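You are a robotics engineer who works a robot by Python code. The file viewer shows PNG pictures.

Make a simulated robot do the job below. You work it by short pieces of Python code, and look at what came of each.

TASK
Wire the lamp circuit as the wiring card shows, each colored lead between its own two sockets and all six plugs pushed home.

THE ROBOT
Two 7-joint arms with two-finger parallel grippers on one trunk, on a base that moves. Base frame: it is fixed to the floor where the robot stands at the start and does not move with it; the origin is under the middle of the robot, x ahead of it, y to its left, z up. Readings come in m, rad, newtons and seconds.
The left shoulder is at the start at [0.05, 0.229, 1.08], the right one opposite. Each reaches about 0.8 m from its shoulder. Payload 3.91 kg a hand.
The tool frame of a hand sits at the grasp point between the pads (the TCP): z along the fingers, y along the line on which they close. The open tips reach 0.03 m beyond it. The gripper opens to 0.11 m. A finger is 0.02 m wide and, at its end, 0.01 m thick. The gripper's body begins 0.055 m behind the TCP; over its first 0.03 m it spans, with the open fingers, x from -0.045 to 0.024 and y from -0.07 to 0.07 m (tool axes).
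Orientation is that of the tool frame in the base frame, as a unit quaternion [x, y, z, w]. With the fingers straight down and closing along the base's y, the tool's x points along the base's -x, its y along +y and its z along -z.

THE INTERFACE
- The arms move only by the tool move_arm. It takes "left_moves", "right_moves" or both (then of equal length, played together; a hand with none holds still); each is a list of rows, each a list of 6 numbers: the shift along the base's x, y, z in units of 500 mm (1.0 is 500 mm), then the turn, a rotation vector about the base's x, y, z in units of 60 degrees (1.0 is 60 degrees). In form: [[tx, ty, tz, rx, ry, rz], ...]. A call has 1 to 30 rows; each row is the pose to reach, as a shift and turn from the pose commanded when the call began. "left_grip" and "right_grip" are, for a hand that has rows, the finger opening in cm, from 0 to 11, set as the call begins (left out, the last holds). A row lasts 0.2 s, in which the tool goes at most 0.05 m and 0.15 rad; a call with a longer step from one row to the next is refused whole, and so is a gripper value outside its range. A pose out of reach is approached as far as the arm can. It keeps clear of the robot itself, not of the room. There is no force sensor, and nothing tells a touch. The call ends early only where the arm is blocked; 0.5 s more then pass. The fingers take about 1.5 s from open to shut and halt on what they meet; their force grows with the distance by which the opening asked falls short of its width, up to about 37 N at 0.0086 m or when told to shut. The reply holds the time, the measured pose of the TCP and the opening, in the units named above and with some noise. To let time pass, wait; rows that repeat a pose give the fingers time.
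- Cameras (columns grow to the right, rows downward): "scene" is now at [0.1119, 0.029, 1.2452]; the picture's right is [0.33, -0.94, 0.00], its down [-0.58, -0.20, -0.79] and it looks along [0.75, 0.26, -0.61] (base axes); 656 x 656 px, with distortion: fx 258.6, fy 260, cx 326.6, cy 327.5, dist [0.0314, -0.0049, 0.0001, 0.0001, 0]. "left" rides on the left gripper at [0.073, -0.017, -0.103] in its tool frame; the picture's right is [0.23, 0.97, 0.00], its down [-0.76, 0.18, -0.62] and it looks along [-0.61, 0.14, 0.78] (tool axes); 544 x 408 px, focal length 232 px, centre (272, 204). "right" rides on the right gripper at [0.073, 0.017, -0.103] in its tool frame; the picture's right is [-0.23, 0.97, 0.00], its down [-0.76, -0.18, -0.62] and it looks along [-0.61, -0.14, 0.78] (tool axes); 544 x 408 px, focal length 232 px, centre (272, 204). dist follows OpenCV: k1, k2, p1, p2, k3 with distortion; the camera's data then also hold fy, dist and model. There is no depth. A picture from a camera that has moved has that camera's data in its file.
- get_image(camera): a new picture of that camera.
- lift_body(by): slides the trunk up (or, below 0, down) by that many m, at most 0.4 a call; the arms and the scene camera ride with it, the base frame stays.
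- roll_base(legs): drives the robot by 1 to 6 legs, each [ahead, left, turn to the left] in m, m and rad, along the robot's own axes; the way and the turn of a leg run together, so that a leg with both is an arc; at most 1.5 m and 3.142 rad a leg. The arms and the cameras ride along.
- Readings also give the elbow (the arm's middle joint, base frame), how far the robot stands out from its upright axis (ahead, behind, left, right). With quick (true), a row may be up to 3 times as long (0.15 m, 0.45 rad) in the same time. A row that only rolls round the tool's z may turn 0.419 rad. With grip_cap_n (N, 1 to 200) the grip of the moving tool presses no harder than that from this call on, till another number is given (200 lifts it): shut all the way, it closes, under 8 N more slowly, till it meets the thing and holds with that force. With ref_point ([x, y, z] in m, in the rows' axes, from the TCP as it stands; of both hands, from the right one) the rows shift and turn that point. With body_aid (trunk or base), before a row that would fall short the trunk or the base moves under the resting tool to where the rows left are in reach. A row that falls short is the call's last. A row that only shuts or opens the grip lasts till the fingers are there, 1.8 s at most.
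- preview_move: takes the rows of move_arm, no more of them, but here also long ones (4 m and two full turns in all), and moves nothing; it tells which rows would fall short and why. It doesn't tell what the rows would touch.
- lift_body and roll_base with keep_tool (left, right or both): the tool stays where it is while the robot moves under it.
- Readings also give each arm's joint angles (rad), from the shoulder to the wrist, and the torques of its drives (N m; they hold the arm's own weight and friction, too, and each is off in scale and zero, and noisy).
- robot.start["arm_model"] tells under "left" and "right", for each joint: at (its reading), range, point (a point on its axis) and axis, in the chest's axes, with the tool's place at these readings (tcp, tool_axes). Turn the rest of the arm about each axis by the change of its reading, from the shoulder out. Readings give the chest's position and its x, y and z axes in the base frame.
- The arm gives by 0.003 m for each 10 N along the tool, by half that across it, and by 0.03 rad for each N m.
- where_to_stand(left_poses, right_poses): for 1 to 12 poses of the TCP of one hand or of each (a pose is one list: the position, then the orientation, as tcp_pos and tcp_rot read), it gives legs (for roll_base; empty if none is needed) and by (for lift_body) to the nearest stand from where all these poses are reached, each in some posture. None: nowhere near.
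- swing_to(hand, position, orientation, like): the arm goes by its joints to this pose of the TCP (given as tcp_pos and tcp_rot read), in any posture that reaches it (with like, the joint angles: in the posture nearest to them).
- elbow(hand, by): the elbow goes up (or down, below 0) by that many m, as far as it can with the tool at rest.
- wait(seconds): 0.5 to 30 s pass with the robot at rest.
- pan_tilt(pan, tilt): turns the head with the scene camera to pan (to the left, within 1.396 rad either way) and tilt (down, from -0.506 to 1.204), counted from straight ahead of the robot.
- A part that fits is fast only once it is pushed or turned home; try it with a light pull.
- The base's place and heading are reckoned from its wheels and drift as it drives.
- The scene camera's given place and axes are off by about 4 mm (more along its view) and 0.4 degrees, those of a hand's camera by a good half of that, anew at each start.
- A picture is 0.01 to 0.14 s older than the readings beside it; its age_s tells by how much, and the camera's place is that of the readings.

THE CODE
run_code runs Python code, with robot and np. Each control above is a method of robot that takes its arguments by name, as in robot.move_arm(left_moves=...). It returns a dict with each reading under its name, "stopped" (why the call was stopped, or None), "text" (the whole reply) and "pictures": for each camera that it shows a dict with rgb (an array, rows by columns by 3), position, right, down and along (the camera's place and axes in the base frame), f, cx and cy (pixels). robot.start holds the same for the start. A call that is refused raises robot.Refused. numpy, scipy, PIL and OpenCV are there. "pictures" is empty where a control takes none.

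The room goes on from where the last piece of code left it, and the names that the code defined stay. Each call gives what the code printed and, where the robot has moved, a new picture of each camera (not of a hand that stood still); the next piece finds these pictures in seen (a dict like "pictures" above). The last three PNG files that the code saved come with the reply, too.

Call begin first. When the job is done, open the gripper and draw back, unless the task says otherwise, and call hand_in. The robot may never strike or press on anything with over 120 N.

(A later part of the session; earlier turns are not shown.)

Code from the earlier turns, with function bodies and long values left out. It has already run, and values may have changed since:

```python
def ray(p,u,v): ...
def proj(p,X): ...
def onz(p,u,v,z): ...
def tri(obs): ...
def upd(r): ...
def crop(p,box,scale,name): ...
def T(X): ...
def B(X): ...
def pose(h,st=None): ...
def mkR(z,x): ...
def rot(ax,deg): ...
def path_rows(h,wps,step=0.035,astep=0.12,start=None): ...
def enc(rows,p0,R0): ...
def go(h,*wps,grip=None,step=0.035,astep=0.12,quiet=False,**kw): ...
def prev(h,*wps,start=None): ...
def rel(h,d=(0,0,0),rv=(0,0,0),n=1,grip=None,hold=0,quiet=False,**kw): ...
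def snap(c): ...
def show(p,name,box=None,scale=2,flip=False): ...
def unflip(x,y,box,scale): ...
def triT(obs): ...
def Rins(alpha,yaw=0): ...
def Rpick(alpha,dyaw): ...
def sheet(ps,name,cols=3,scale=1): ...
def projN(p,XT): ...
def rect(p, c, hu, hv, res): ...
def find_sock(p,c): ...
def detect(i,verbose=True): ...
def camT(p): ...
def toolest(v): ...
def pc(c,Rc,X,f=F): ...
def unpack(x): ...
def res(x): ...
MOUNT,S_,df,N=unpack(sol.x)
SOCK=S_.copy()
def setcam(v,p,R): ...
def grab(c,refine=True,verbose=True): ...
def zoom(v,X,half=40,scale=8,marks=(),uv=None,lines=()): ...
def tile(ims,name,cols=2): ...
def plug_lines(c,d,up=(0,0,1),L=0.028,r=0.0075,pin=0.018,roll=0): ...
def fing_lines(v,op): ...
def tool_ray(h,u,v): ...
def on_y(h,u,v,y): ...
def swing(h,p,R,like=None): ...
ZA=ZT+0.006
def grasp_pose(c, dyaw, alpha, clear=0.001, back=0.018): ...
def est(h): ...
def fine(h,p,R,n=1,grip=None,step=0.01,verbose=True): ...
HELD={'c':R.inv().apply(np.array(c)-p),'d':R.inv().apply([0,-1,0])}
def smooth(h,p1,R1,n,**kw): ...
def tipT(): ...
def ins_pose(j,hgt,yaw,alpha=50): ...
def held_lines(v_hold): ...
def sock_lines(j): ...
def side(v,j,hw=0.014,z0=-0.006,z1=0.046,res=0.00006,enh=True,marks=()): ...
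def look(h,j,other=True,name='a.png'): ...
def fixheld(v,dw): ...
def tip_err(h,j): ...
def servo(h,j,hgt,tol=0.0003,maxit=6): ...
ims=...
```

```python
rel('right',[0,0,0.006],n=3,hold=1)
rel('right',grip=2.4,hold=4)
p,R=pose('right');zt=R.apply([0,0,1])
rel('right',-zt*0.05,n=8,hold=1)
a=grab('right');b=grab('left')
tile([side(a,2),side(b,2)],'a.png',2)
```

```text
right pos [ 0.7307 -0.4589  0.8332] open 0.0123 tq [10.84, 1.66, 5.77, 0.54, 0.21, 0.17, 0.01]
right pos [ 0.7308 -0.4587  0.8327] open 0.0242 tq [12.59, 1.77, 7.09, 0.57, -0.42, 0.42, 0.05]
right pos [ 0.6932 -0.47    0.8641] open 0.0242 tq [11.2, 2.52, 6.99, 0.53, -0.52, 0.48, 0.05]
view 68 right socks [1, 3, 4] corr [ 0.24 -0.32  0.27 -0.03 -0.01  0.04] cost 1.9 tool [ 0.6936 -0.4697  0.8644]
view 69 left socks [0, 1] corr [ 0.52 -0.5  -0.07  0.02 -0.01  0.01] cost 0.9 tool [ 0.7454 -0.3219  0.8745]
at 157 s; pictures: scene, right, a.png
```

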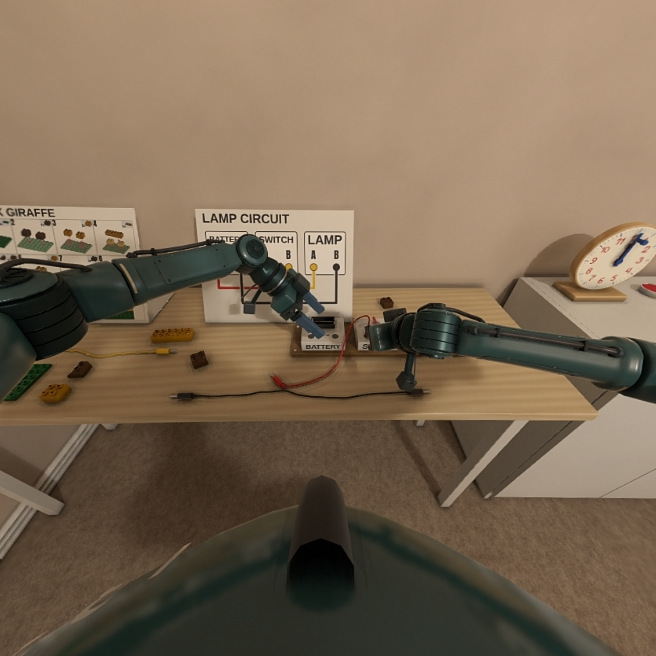

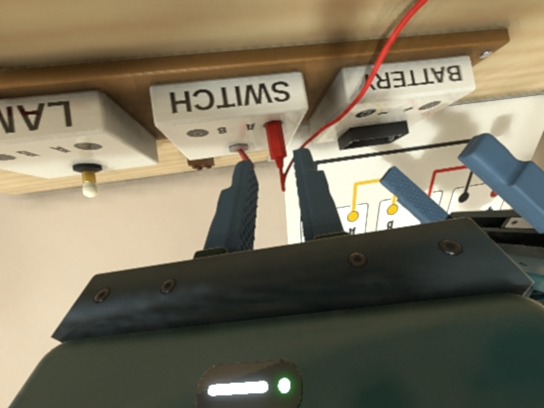

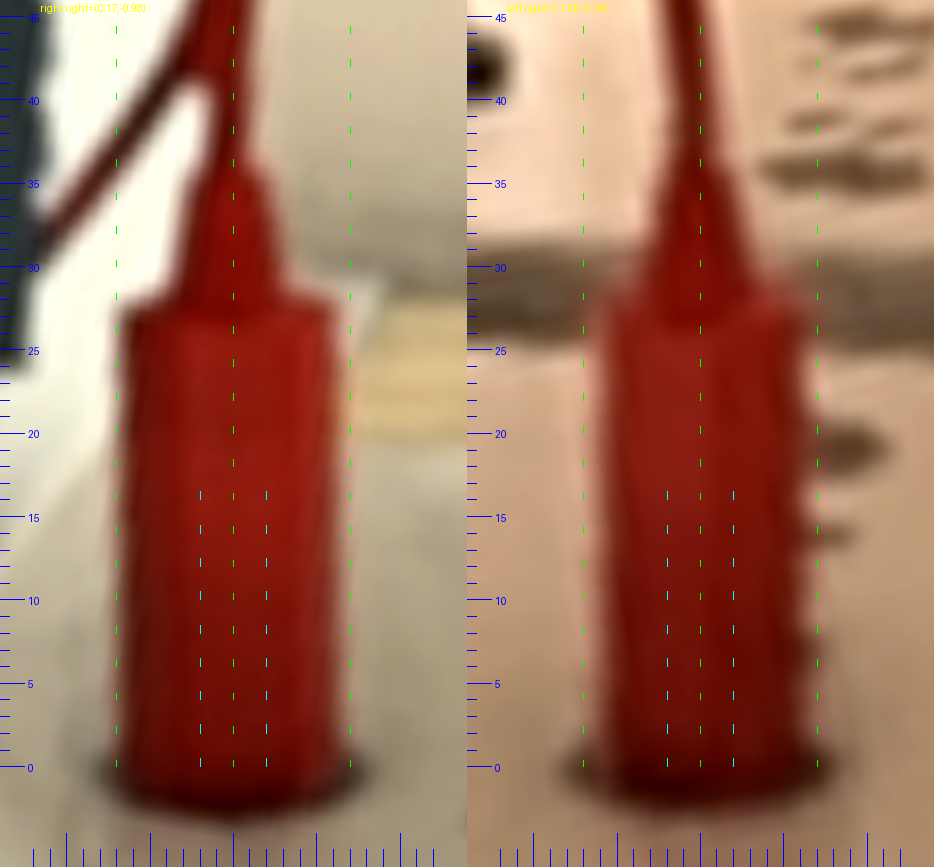

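```python
s1=grab('scene')
t=T(onz(s1,269.5,375,ZA));n=T(onz(s1,287,385,ZA));print(t,n)
go('right',([0.64,-0.52,0.93],Rins(50,15)),([0.62,-0.66,0.98],Rins(30,30)))
go('left',([0.72,-0.27,0.94],Rins(30,-90)),([0.66,-0.24,0.93],Rins(0,-110)),grip=3)
prev('left',([0.645,-0.25,0.88],Rpick(50,50)),([0.645,-0.25,0.79],Rpick(50,50)))
a=grab('left')
tile([zoom(a,(t+n)/2,50,8)],'a.png',1)
```

```text
view 70 scene
[ 0.6663 -0.2132  0.767 ] [ 0.6375 -0.257   0.767 ]
right pos [ 0.6184 -0.6591  0.9803] err mm [-1.6  0.9  0.3] rot err deg [ 0.14 -0.12 -0.12] open 0.0242 q [1.576, 1.353, -1.347, 2.007, 1.6, -1.253, 0.138]
left pos [ 0.6598 -0.238   0.9312] err mm [-0.2  2.   1.2] rot err deg [ 0.04 -0.36  0.12] open 0.0302 q [1.883, 0.461, -1.881, 1.536, 1.855, -1.415, -0.901]
every row is in reach
view 71 left socks [0, 1] corr [ 0.49  0.18  0.15 -0.01 -0.02  0.03] cost 0.7 tool [ 0.6608 -0.2384  0.9318]
at 161 s; pictures: scene, right, left, a.png
```

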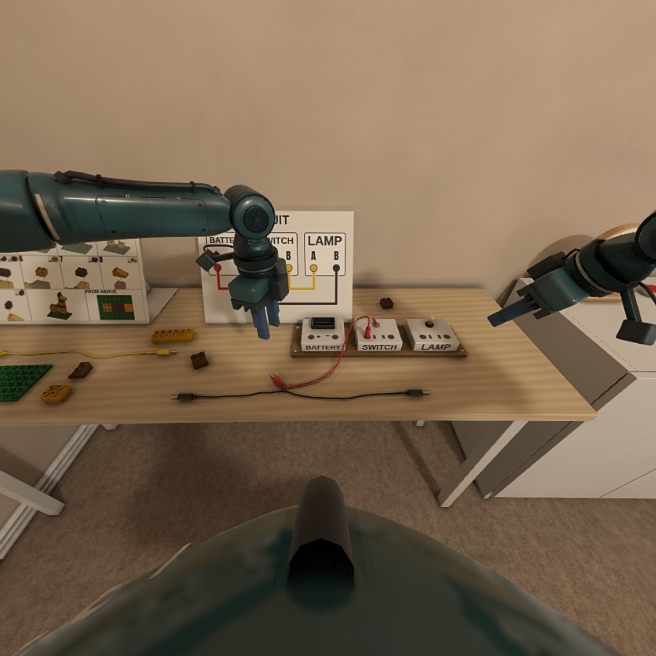

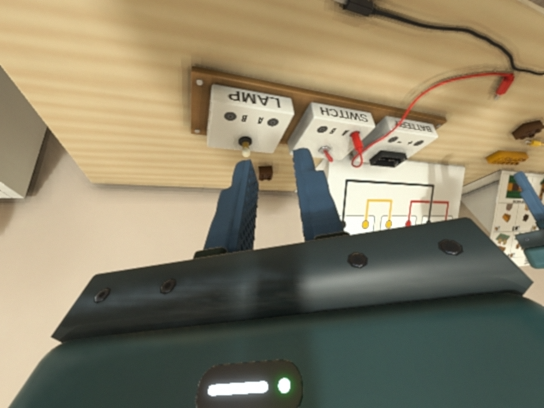

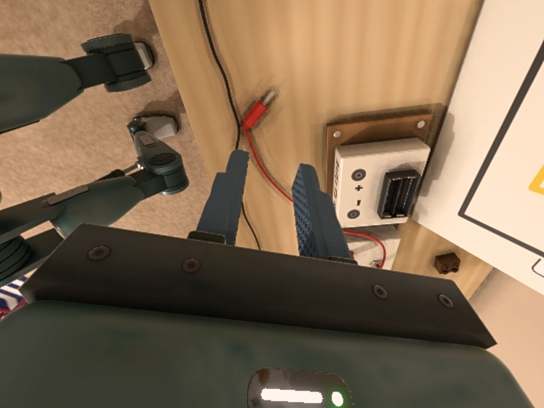

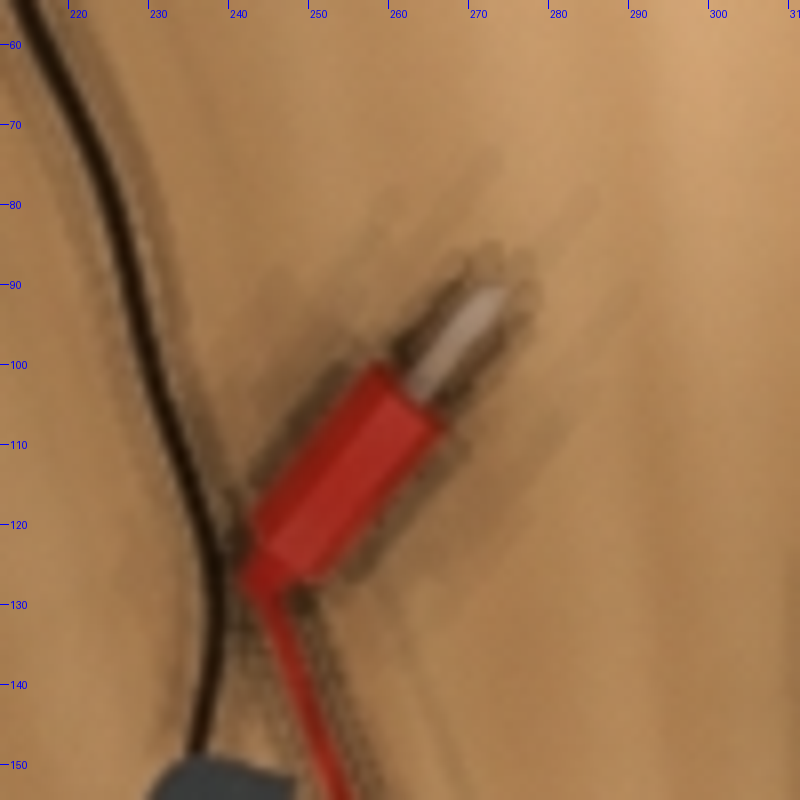

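```python
def from_px(v,tip,neck):
    t=T(onz(v,*tip,ZA));n=T(onz(v,*neck,ZA));d=t-n;L=np.linalg.norm(d);d/=L
    print('len',L);return t-d*0.032,np.degrees(np.arctan2(d[1],d[0]))
def dvec(y): return np.array([np.cos(np.radians(y)),np.sin(np.radians(y)),0])
def tip_boxes(p,R,op):
    Ls=[]
    for s in(-1,1):
        y0,y1=s*op/2,s*(op/2+0.01)
        Ls.append([p+R.apply(q) for q in[(0.01,y0,0.029),(-0.01,y0,0.029),(-0.01,y1,0.029),(0.01,y1,0.029),(0.01,y0,0.029)]])
        Ls.append([p+R.apply(q) for q in[(-0.01,y0,0.029),(-0.01,y0,0.022),(-0.01,y1,0.022),(-0.01,y1,0.029)]])
    return Ls
def check(vs,c,dy,alpha=50,op=0.024,half=40,scale=8,name='a.png',roll=0):
    gp,gR=grasp_pose(c,dy,alpha)
    tile([zoom(v,c,half,scale,lines=plug_lines(c,dvec(dy),r=0.007,roll=roll)+(tip_boxes(gp,gR,op) if op else [])) for v in vs],name,min(2,len(vs)))
c,dy=from_px(a,(274.5,90.5),(242.5,128.5));print(c,dy)
check([a],c,dy)
```

```text
len 0.05467161699686384
[ 0.6427 -0.2432  0.767 ] 41.098611003925015
at 161 s; pictures: a.png
```

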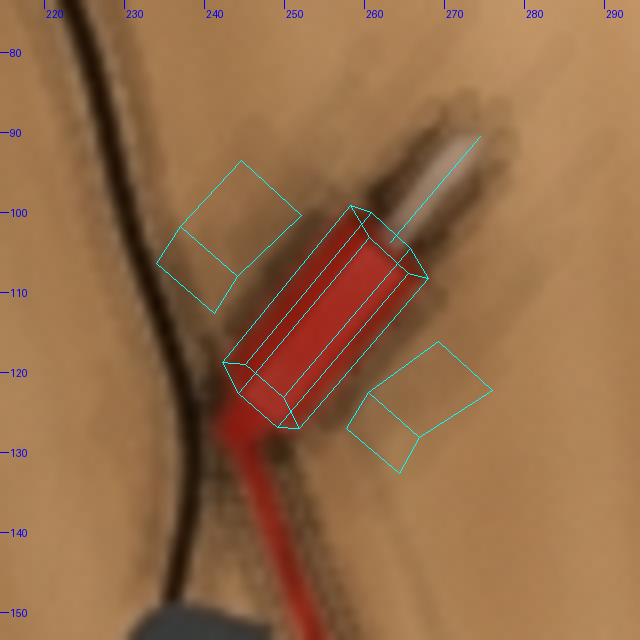

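```python
gp,gR=grasp_pose(c,dy,50)
prev('left',(gp+[0,0,0.08],gR),(gp,gR))
go('left',(gp+[0,0,0.08],gR),(gp+[0,0,0.02],gR),grip=2.4,step=0.02,astep=0.09)
fine('left',gp+[0,0,0.015],gR)
b=grab('left')
check([a,b],c,dy)
```

```text
every row is in reach
left pos [ 0.6306 -0.2529  0.8104] err mm [-0.2  0.7 -0.2] rot err deg [-0.09  0.04  0.07] open 0.0245 q [1.826, 0.106, -2.251, 1.794, 1.197, -1.41, -0.646]
left at [ 0.6303 -0.2543  0.805 ] err mm [-0.5 -0.8 -0.7] rot [0.41 0.   0.01] open 0.0245 tq [15.29, 1.11, 4.67, -1.37, -0.31, -0.53, 0.01]
view 72 left socks [0, 1] corr [ 0.78  0.93  0.28 -0.05 -0.01  0.1 ] cost 2.6 tool [ 0.6311 -0.2534  0.8053]
at 165 s; pictures: scene, left, a.png
```

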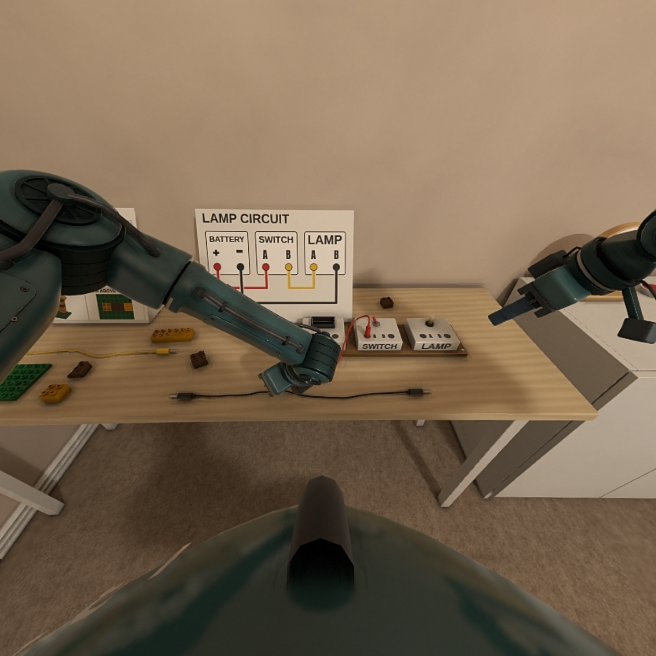

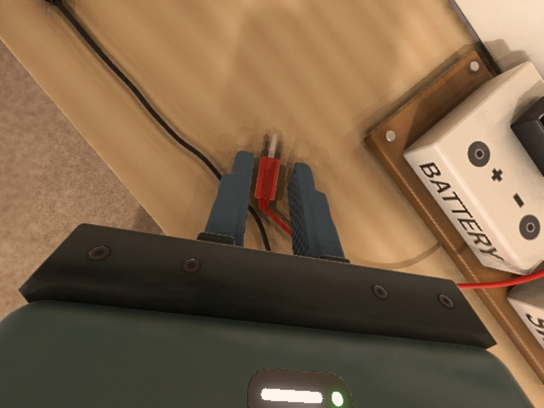

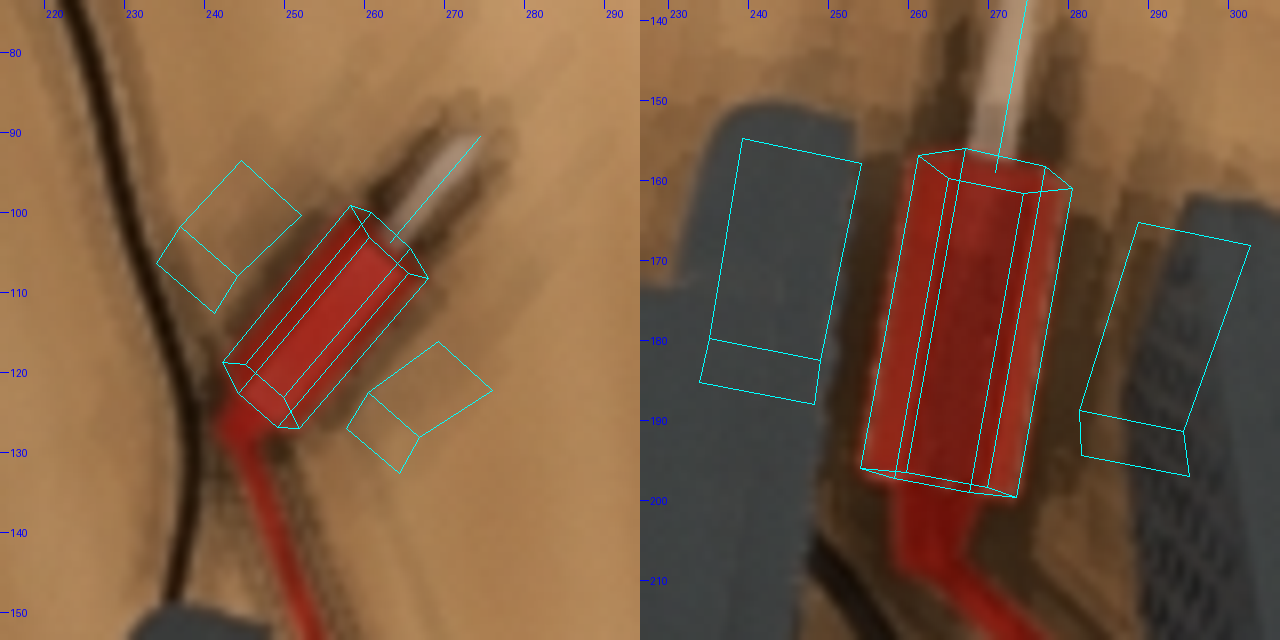

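```python
def descend(h,gp,gR):
    v=grab(h,verbose=False);p,R=v['tool']
    rel(h,gp+[0,0,0.002]-p,np.degrees((gR*R.inv()).as_rotvec())*0.7,n=5,hold=2,quiet=True)
    v=grab(h,verbose=False);p,R=v['tool'];print('err',(p-gp)*1e3)
    d=gp-p;d[:2]*=0.7;d[2]-=0.0002
    rel(h,d,n=2,hold=2)
    v=grab(h);p,R=v['tool'];print('err',(p-gp)*1e3,np.degrees((R*gR.inv()).as_rotvec()));return v
b=descend('left',gp,gR)
check([b],c,dy)
```

```text
err [ 0.5677 -0.4428  2.4775]
left pos [ 0.6308 -0.255   0.7909] open 0.0245 tq [15.54, 0.51, 5.27, -0.53, -0.35, -0.41, 0.06]
view 75 left socks [0] corr [ 0.46  0.59  0.21 -0.01 -0.01  0.02] cost 0.8 tool [ 0.6312 -0.254   0.7912]
err [ 0.3948 -0.3849  0.5112] [-0.1138  0.02    0.1664]
at 167 s; pictures: scene, left, a.png
```

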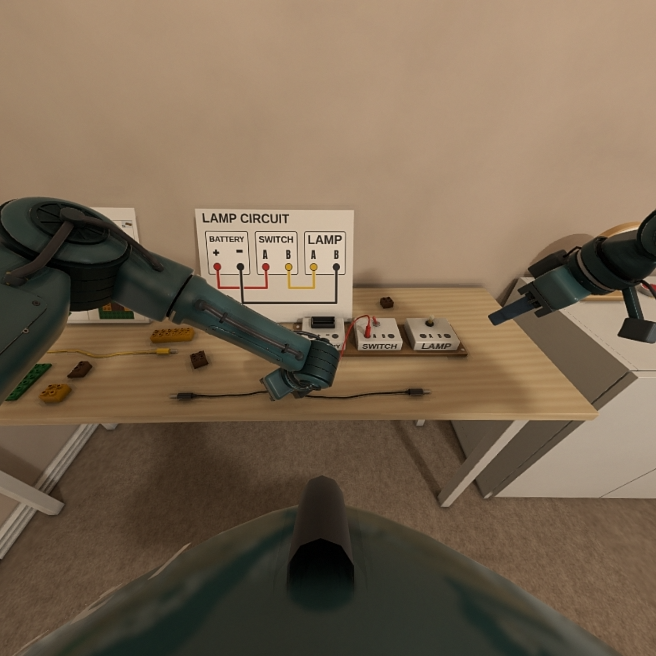

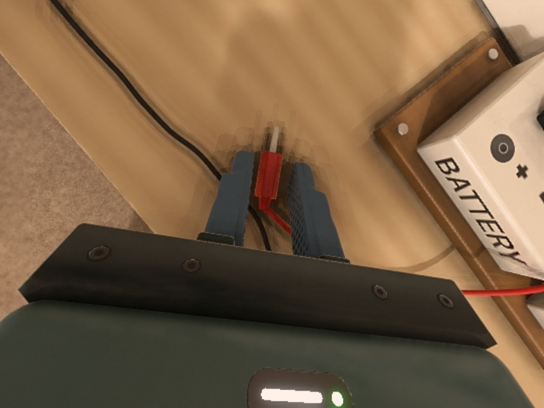

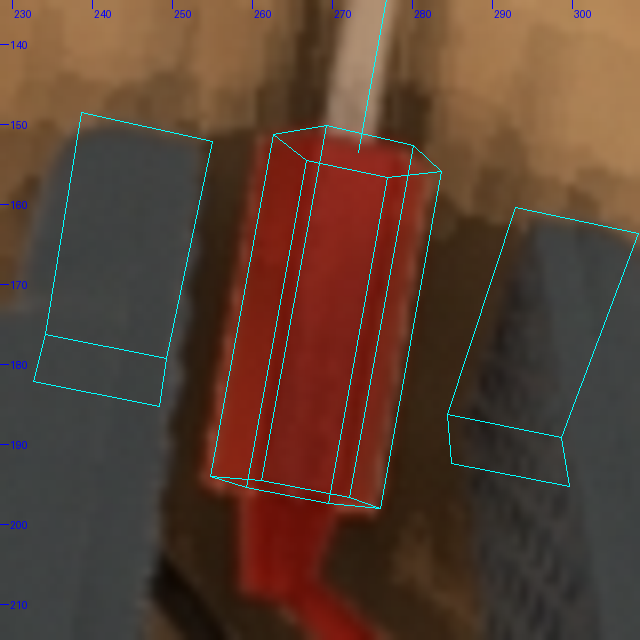

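```python
dd=dvec(dy);ss=dvec(dy+90)
rel('left',-dd*0.0011+ss*0.0007+[0,0,-0.0005],n=1,hold=2)
def close_lift(h,c,dy):
    rel(h,grip=0,hold=4)
    g1=grab(h)
    p,R=g1['tool'];cc=R.inv().apply(np.array(c)-p);d=R.inv().apply(dvec(dy));cc[1]=0;d[1]=0;d/=np.linalg.norm(d)
    HELD.update(c=cc,d=d);print(HELD)
    rel(h,[0,0,0.02],n=4,hold=1)
    g2=grab(h)
    tile([zoom(v,None,45,8,uv=(272,165),lines=held_lines(v)) for v in(g1,g2)],'a.png',2)
    return g1,g2
g1,g2=close_lift('left',c,dy)
```

```text
left pos [ 0.6292 -0.2552  0.789 ] open 0.0245 tq [15.03, 0.5, 4.88, -0.37, -0.17, -0.29, 0.07]
left pos [ 0.6291 -0.2542  0.7891] open 0.0125 tq [15.66, 1.17, 4.8, -0.68, -0.34, -0.42, 0.05]
view 76 left socks [0] corr [ 0.49  0.33  0.36 -0.01 -0.01  0.02] cost 0.6 tool [ 0.6299 -0.2544  0.7894]
{'c': array([-0.0013,  0.    ,  0.0281]), 'd': array([0.7657, 0.    , 0.6432])}
left pos [ 0.6289 -0.2547  0.8087] open 0.0125 tq [15.6, 1.16, 5.46, -0.57, -0.27, -0.51, 0.01]
view 77 left socks [0, 1] corr [ 0.28  0.83  0.73 -0.02 -0.02  0.02] cost 1.5 tool [ 0.6294 -0.2546  0.8092]
at 171 s; pictures: scene, left, a.png
```

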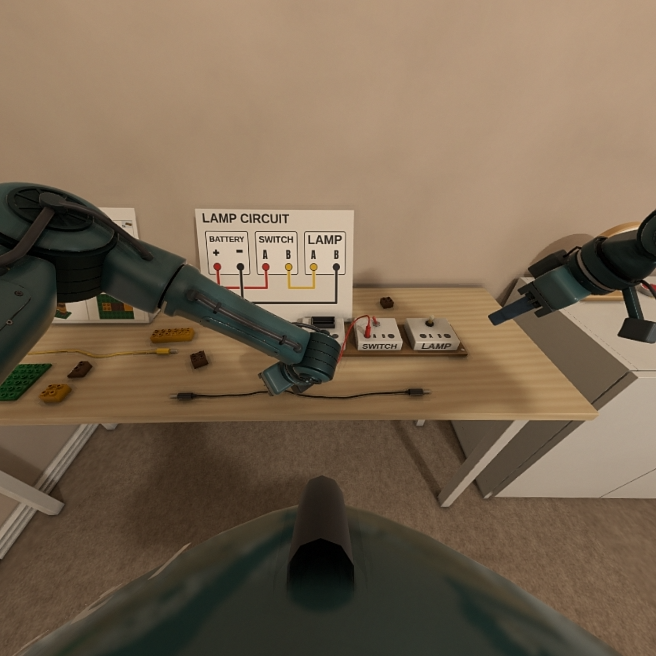

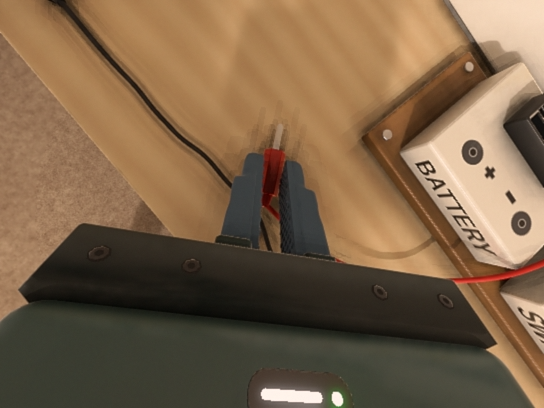

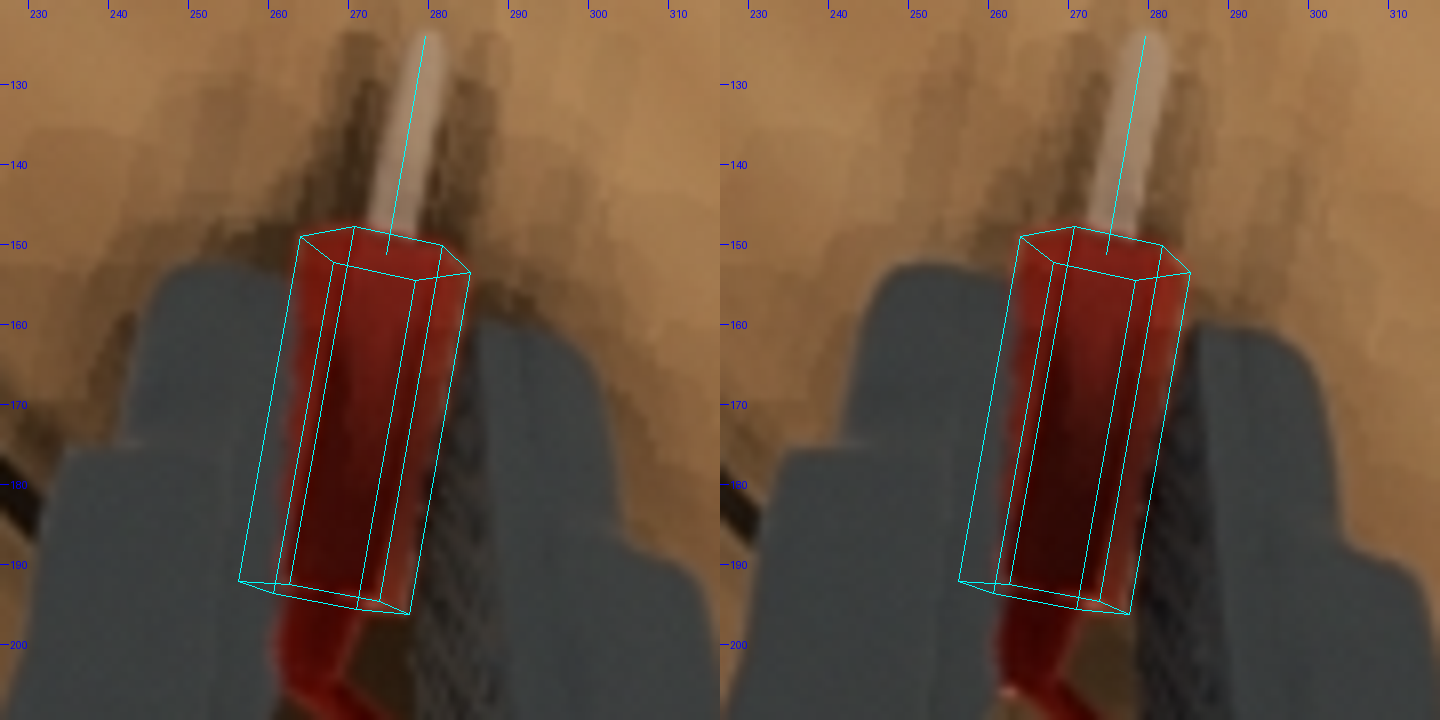

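```python
WP=[([0.63,-0.275,0.87],gR),([0.635,-0.29,0.90],Rins(0,-135)),([0.63,-0.29,0.90],Rins(45,-85)),([0.65,-0.29,0.90],Rins(50,-25))]
p,R=ins_pose(0,0.03,-20)
prev('left',*WP,(p,R))
go('left',*WP,step=0.02,astep=0.09)
s1=grab('scene');tile([zoom(s1,None,90,6,uv=(320,340))],'a.png',1)
```

```text
every row is in reach
left pos [ 0.6501 -0.2902  0.9019] err mm [ 0.1 -0.2  1.9] rot err deg [ 0.18 -0.14 -0.01] open 0.0125 q [1.457, 0.686, -1.658, 2.122, 0.588, -1.098, 1.262]
view 78 scene
at 179 s; pictures: scene, left, a.png
```

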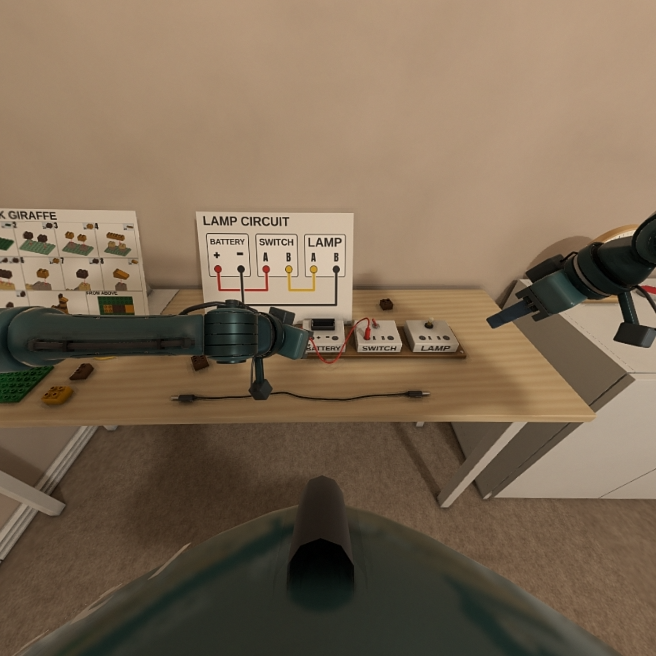

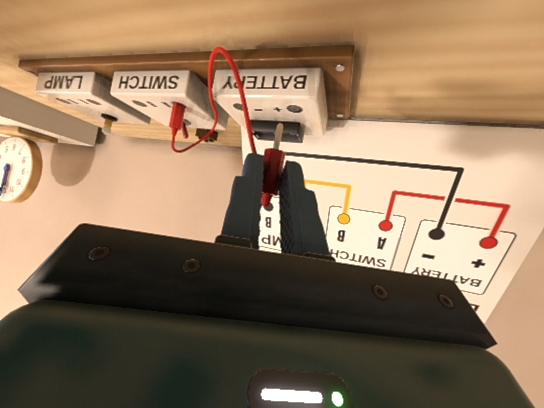

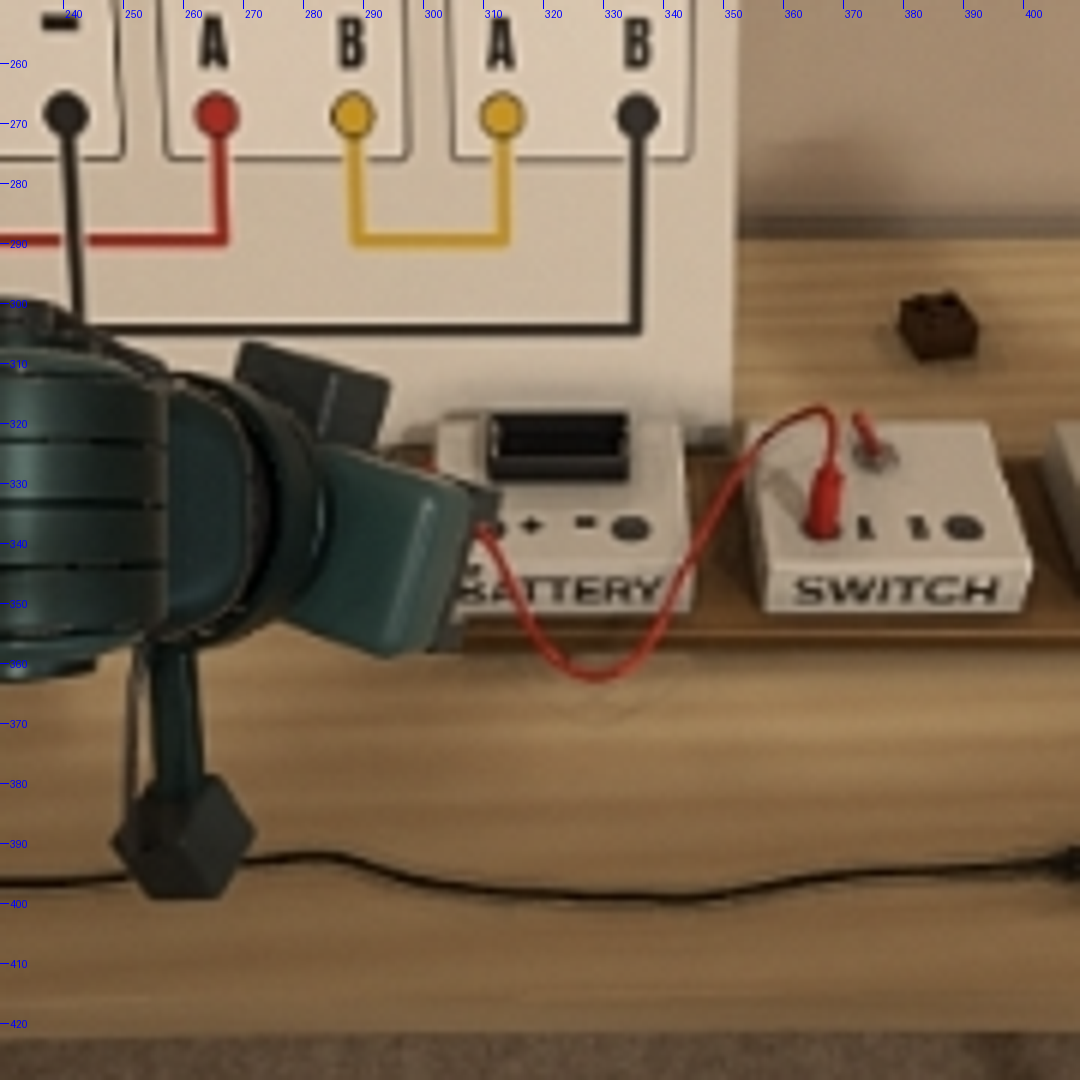

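```python
def obs_pose(h,X,yaw,elev,dist,off=12):
    R=Rins(90-(elev+off),yaw);w=dvec(yaw)*np.cos(np.radians(elev))-np.array([0,0,np.sin(np.radians(elev))])
    cam=np.array(X)-w*dist
    return cam-R.apply(MOUNT[h][0]),R
p,R=ins_pose(0,0.012,-20)
go('left',([0.665,-0.285,p[2]],R),(p,R),step=0.01,astep=0.04)
OB=obs_pose('right',SOCK[0]+[0,0,0.01],72,22,0.29);print(OB[0])
prev('right',(OB[0]+[-0.02,-0.08,0.04],OB[1]),OB)
go('right',(OB[0]+[-0.02,-0.08,0.04],OB[1]),OB,step=0.02)
vs,e,_=look('left',0)
```

```text
left pos [ 0.7322 -0.3074  0.8619] err mm [ 0.3 -1.1 -2.1] rot err deg [-0.03 -0.07 -0.19] open 0.0125 q [1.408, 0.517, -1.679, 1.754, 0.572, -0.97, 1.241]
[ 0.7234 -0.4562  0.9249]
every row is in reach
right pos [ 0.723  -0.4562  0.9267] err mm [-0.3 -0.   1.8] rot err deg [-0.04  0.33  0.09] open 0.0242 q [1.269, 0.787, -1.286, 1.515, 2.0, -0.845, -0.808]
view 79 left socks [1] corr [ 0.49  0.53  0.27  0.   -0.01  0.01] cost 0.7 tool [ 0.7326 -0.3063  0.8631]
view 80 right socks [1] corr [ 0.23 -0.23 -0.21 -0.01 -0.01 -0.01] cost 0.2 tool [ 0.7232 -0.4561  0.926 ]
model tip - socket mm [ 0.74 -0.13 11.16] dir [ 0.0009  0.0003 -1.    ] open 0.0125 tq [16.04, 0.42, 7.48, 0.72, -0.52, 0.27, 0.08]
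at 185 s; pictures: scene, right, left, a.png
```

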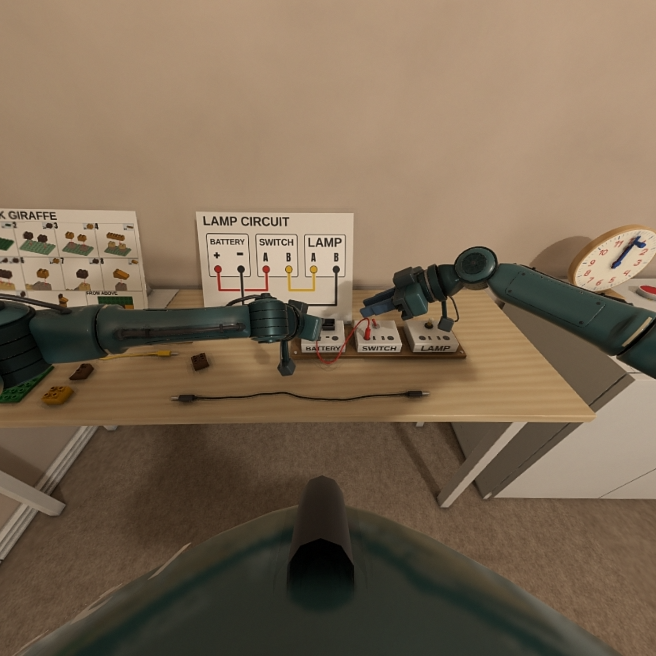

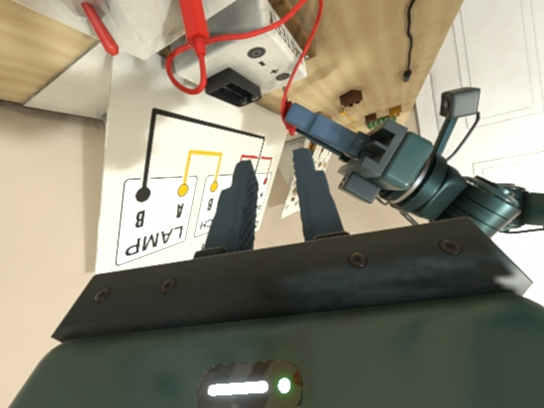

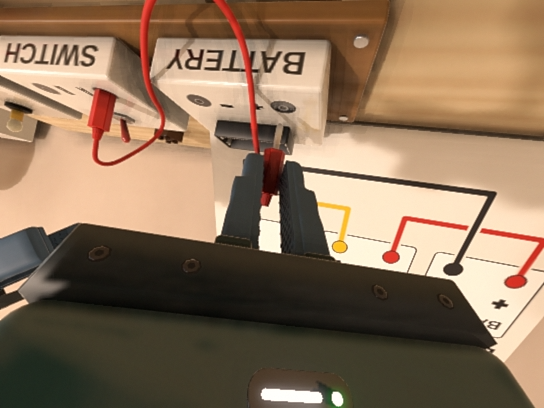

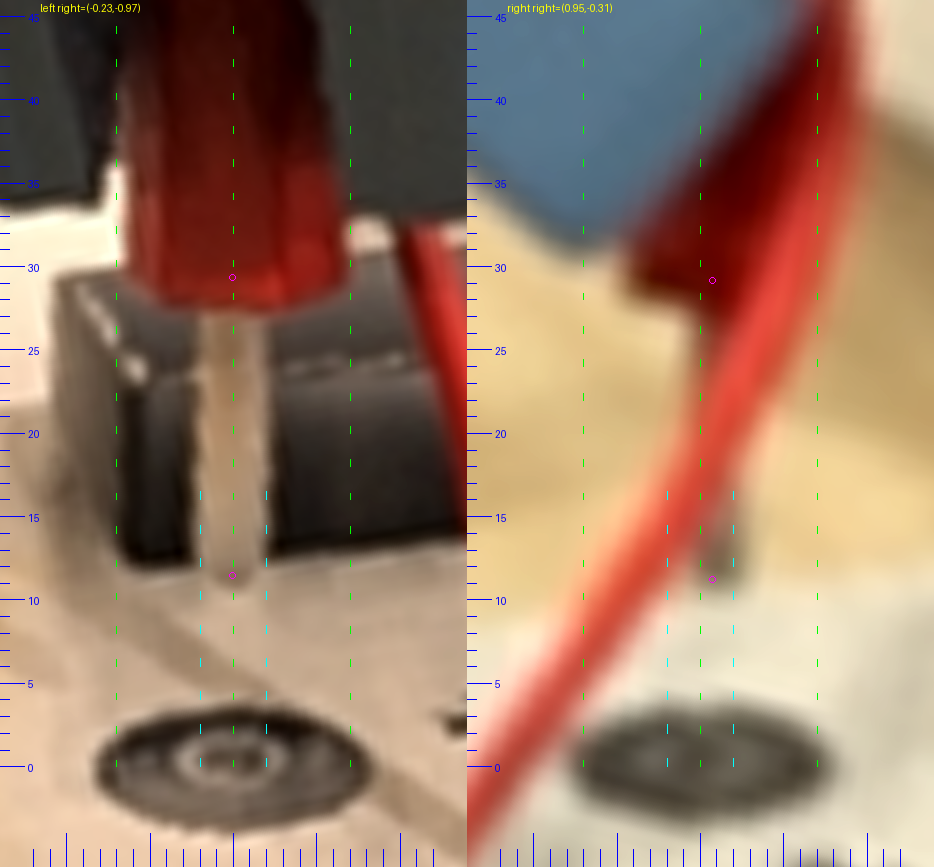

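```python
fixheld(vs[0],[0.38,-0.1,-0.7])
rel('left',[-0.00105,0.0003,-0.008],n=4,hold=2,quiet=True)
vs,e,_=look('left',0)
```

```text
view 81 left socks [1] corr [ 0.14  0.19  0.03  0.   -0.    0.  ] cost 0.1 tool [ 0.7319 -0.3054  0.8551]
view 82 right socks [1] corr [ 0.19 -0.26 -0.3  -0.02 -0.   -0.01] cost 0.3 tool [ 0.7232 -0.4563  0.9261]
model tip - socket mm [0.38 0.72 2.47] dir [ 0.0012  0.0006 -1.    ] open 0.0125 tq [16.27, 1.05, 7.45, 0.96, -0.46, 0.28, 0.04]
at 186 s; pictures: scene, left, a.png
```

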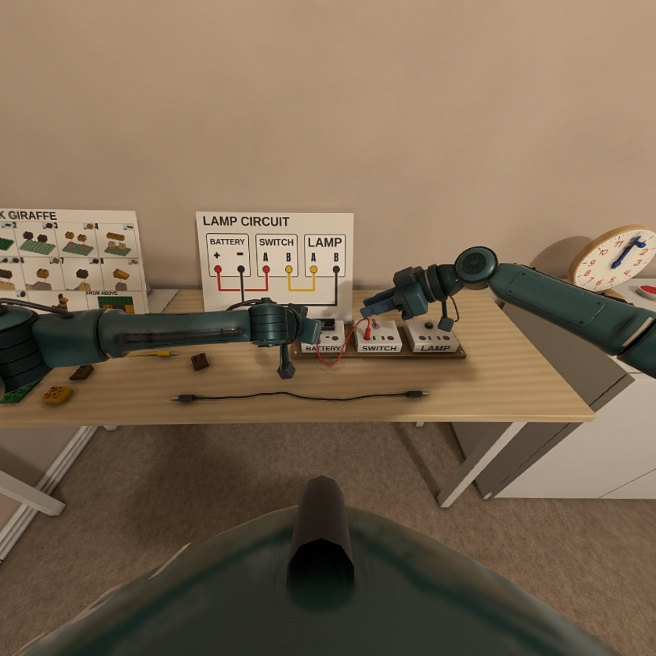

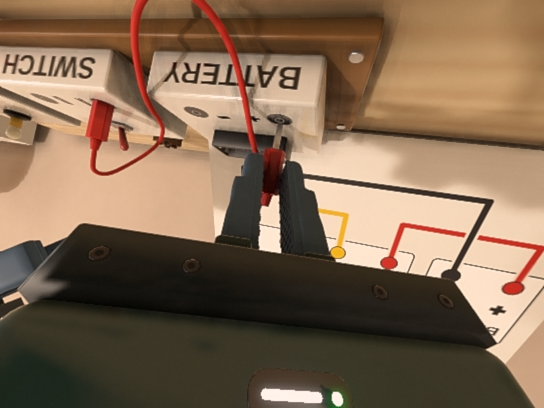

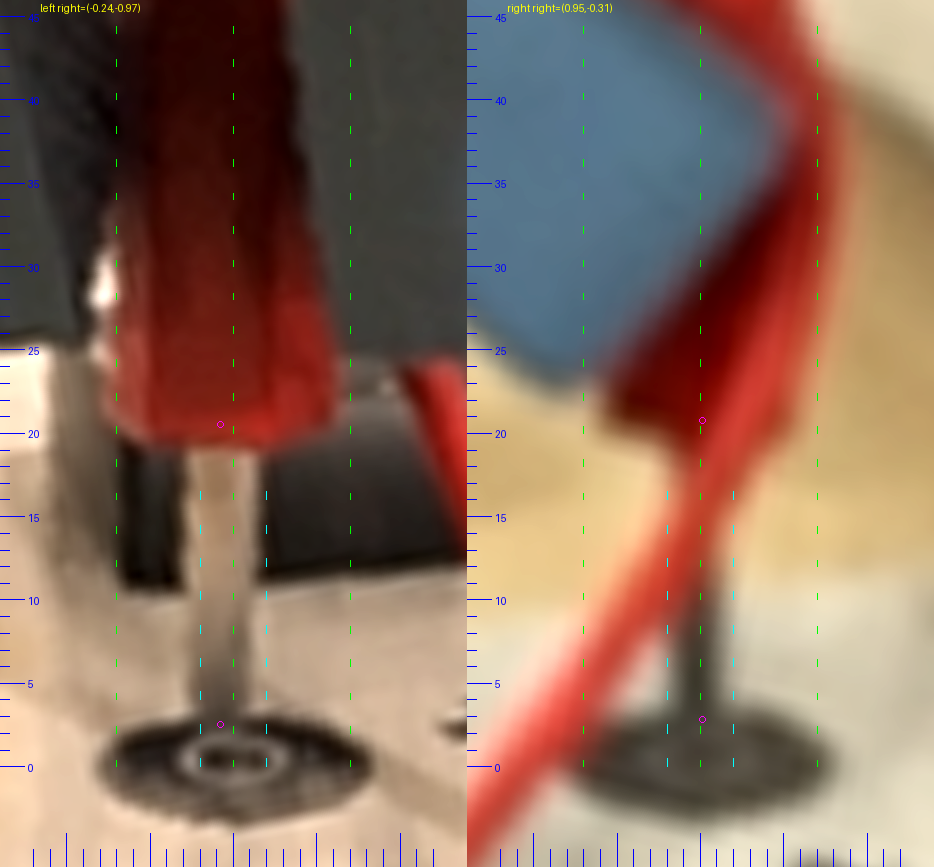

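```python
rel('left',[0.00008,-0.0007,-0.0005],n=1,hold=1,quiet=True)
e=tip_err('left',0);print(e*1e3)
if np.linalg.norm(e[:2])<0.0007:
    rel('left',[0,0,-0.0045],n=4,hold=2,quiet=True)
vs,e,_=look('left',0)
```

```text
[-0.1943  0.3682  2.6229]
view 84 left socks [1] corr [-0.08 -0.58  0.91 -0.02 -0.   -0.  ] cost 1.3 tool [ 0.7317 -0.3059  0.8497]
view 85 right socks [1] corr [ 0.19 -0.24 -0.26 -0.01 -0.   -0.01] cost 0.2 tool [ 0.7231 -0.4563  0.9262]
model tip - socket mm [ 0.22  0.17 -2.98] dir [ 0.0003 -0.001  -1.    ] open 0.0124 tq [16.79, 0.61, 7.2, 1.18, -0.53, 0.17, 0.04]
at 188 s; pictures: scene, left, a.png
```

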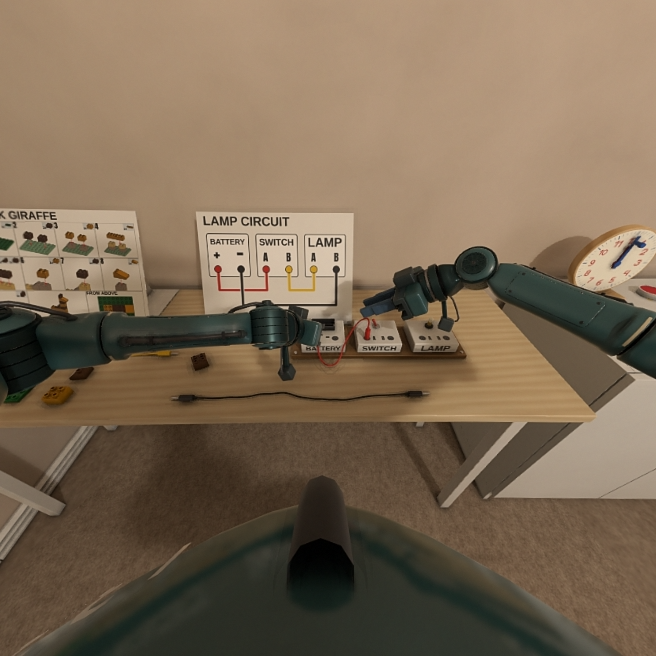

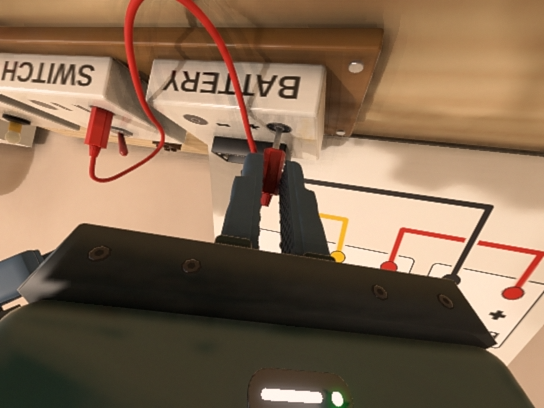

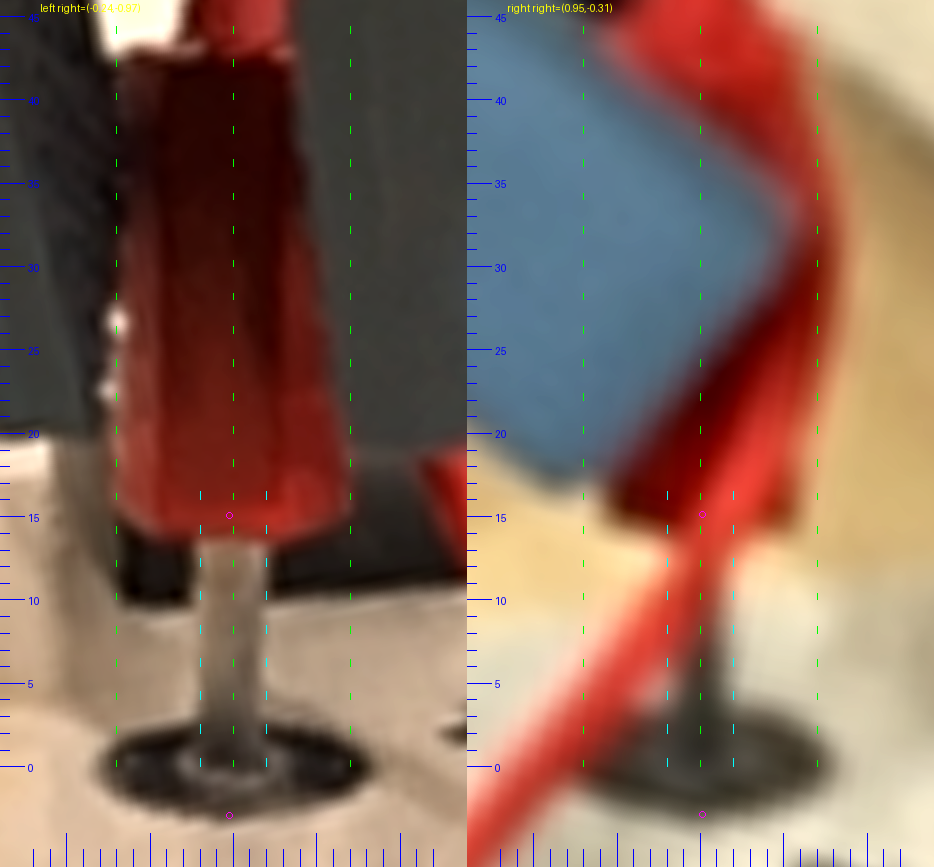

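```python
ims=[]
for dz in(0.005,0.005,0.004):
    rel('left',[0,0,-dz],n=3,hold=2,quiet=True)
    vs,e,im=look('left',0,name=None);ims+=im
tile([i.resize((i.width*2//3,i.height*2//3)) for i in ims],'a.png',6)
tile([zoom(v,SOCK[0]+[0,-0.01,0.01],50,7).rotate(180) for v in vs],'b.png',2)
```

```text
view 86 left socks [1] corr [ 0.12  0.03  0.31 -0.01 -0.    0.  ] cost 0.2 tool [ 0.7312 -0.3057  0.8466]
view 87 right socks [1] corr [ 0.02 -0.19 -0.32 -0.01  0.   -0.  ] cost 0.2 tool [ 0.7228 -0.4562  0.9263]
model tip - socket mm [-0.21  0.25 -6.03] dir [ 0.0035 -0.0025 -1.    ] open 0.0124 tq [14.4, 0.42, 5.64, 0.94, -0.27, 0.14, 0.06]
view 88 left no sockets tool [ 0.7305 -0.3057  0.8413]
view 89 right socks [1] corr [ 0.08 -0.21 -0.29 -0.01 -0.   -0.  ] cost 0.2 tool [ 0.7228 -0.456   0.9263]
model tip - socket mm [ -0.85   0.43 -11.28] dir [ 0.0039  0.0001 -1.    ] open 0.0124 tq [14.19, 0.15, 6.47, 1.32, -0.22, 0.38, 0.1]
view 90 left no sockets tool [ 0.7309 -0.3059  0.8393]
view 91 right socks [1] corr [ 0.07 -0.18 -0.25 -0.01 -0.   -0.  ] cost 0.2 tool [ 0.7226 -0.4559  0.9264]
model tip - socket mm [ -0.26   0.19 -13.21] dir [ 0.0077 -0.     -1.    ] open 0.0124 tq [12.6, 0.15, 4.8, 1.33, 0.18, 0.42, 0.09]
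at 191 s; pictures: scene, left, a.png, b.png
```

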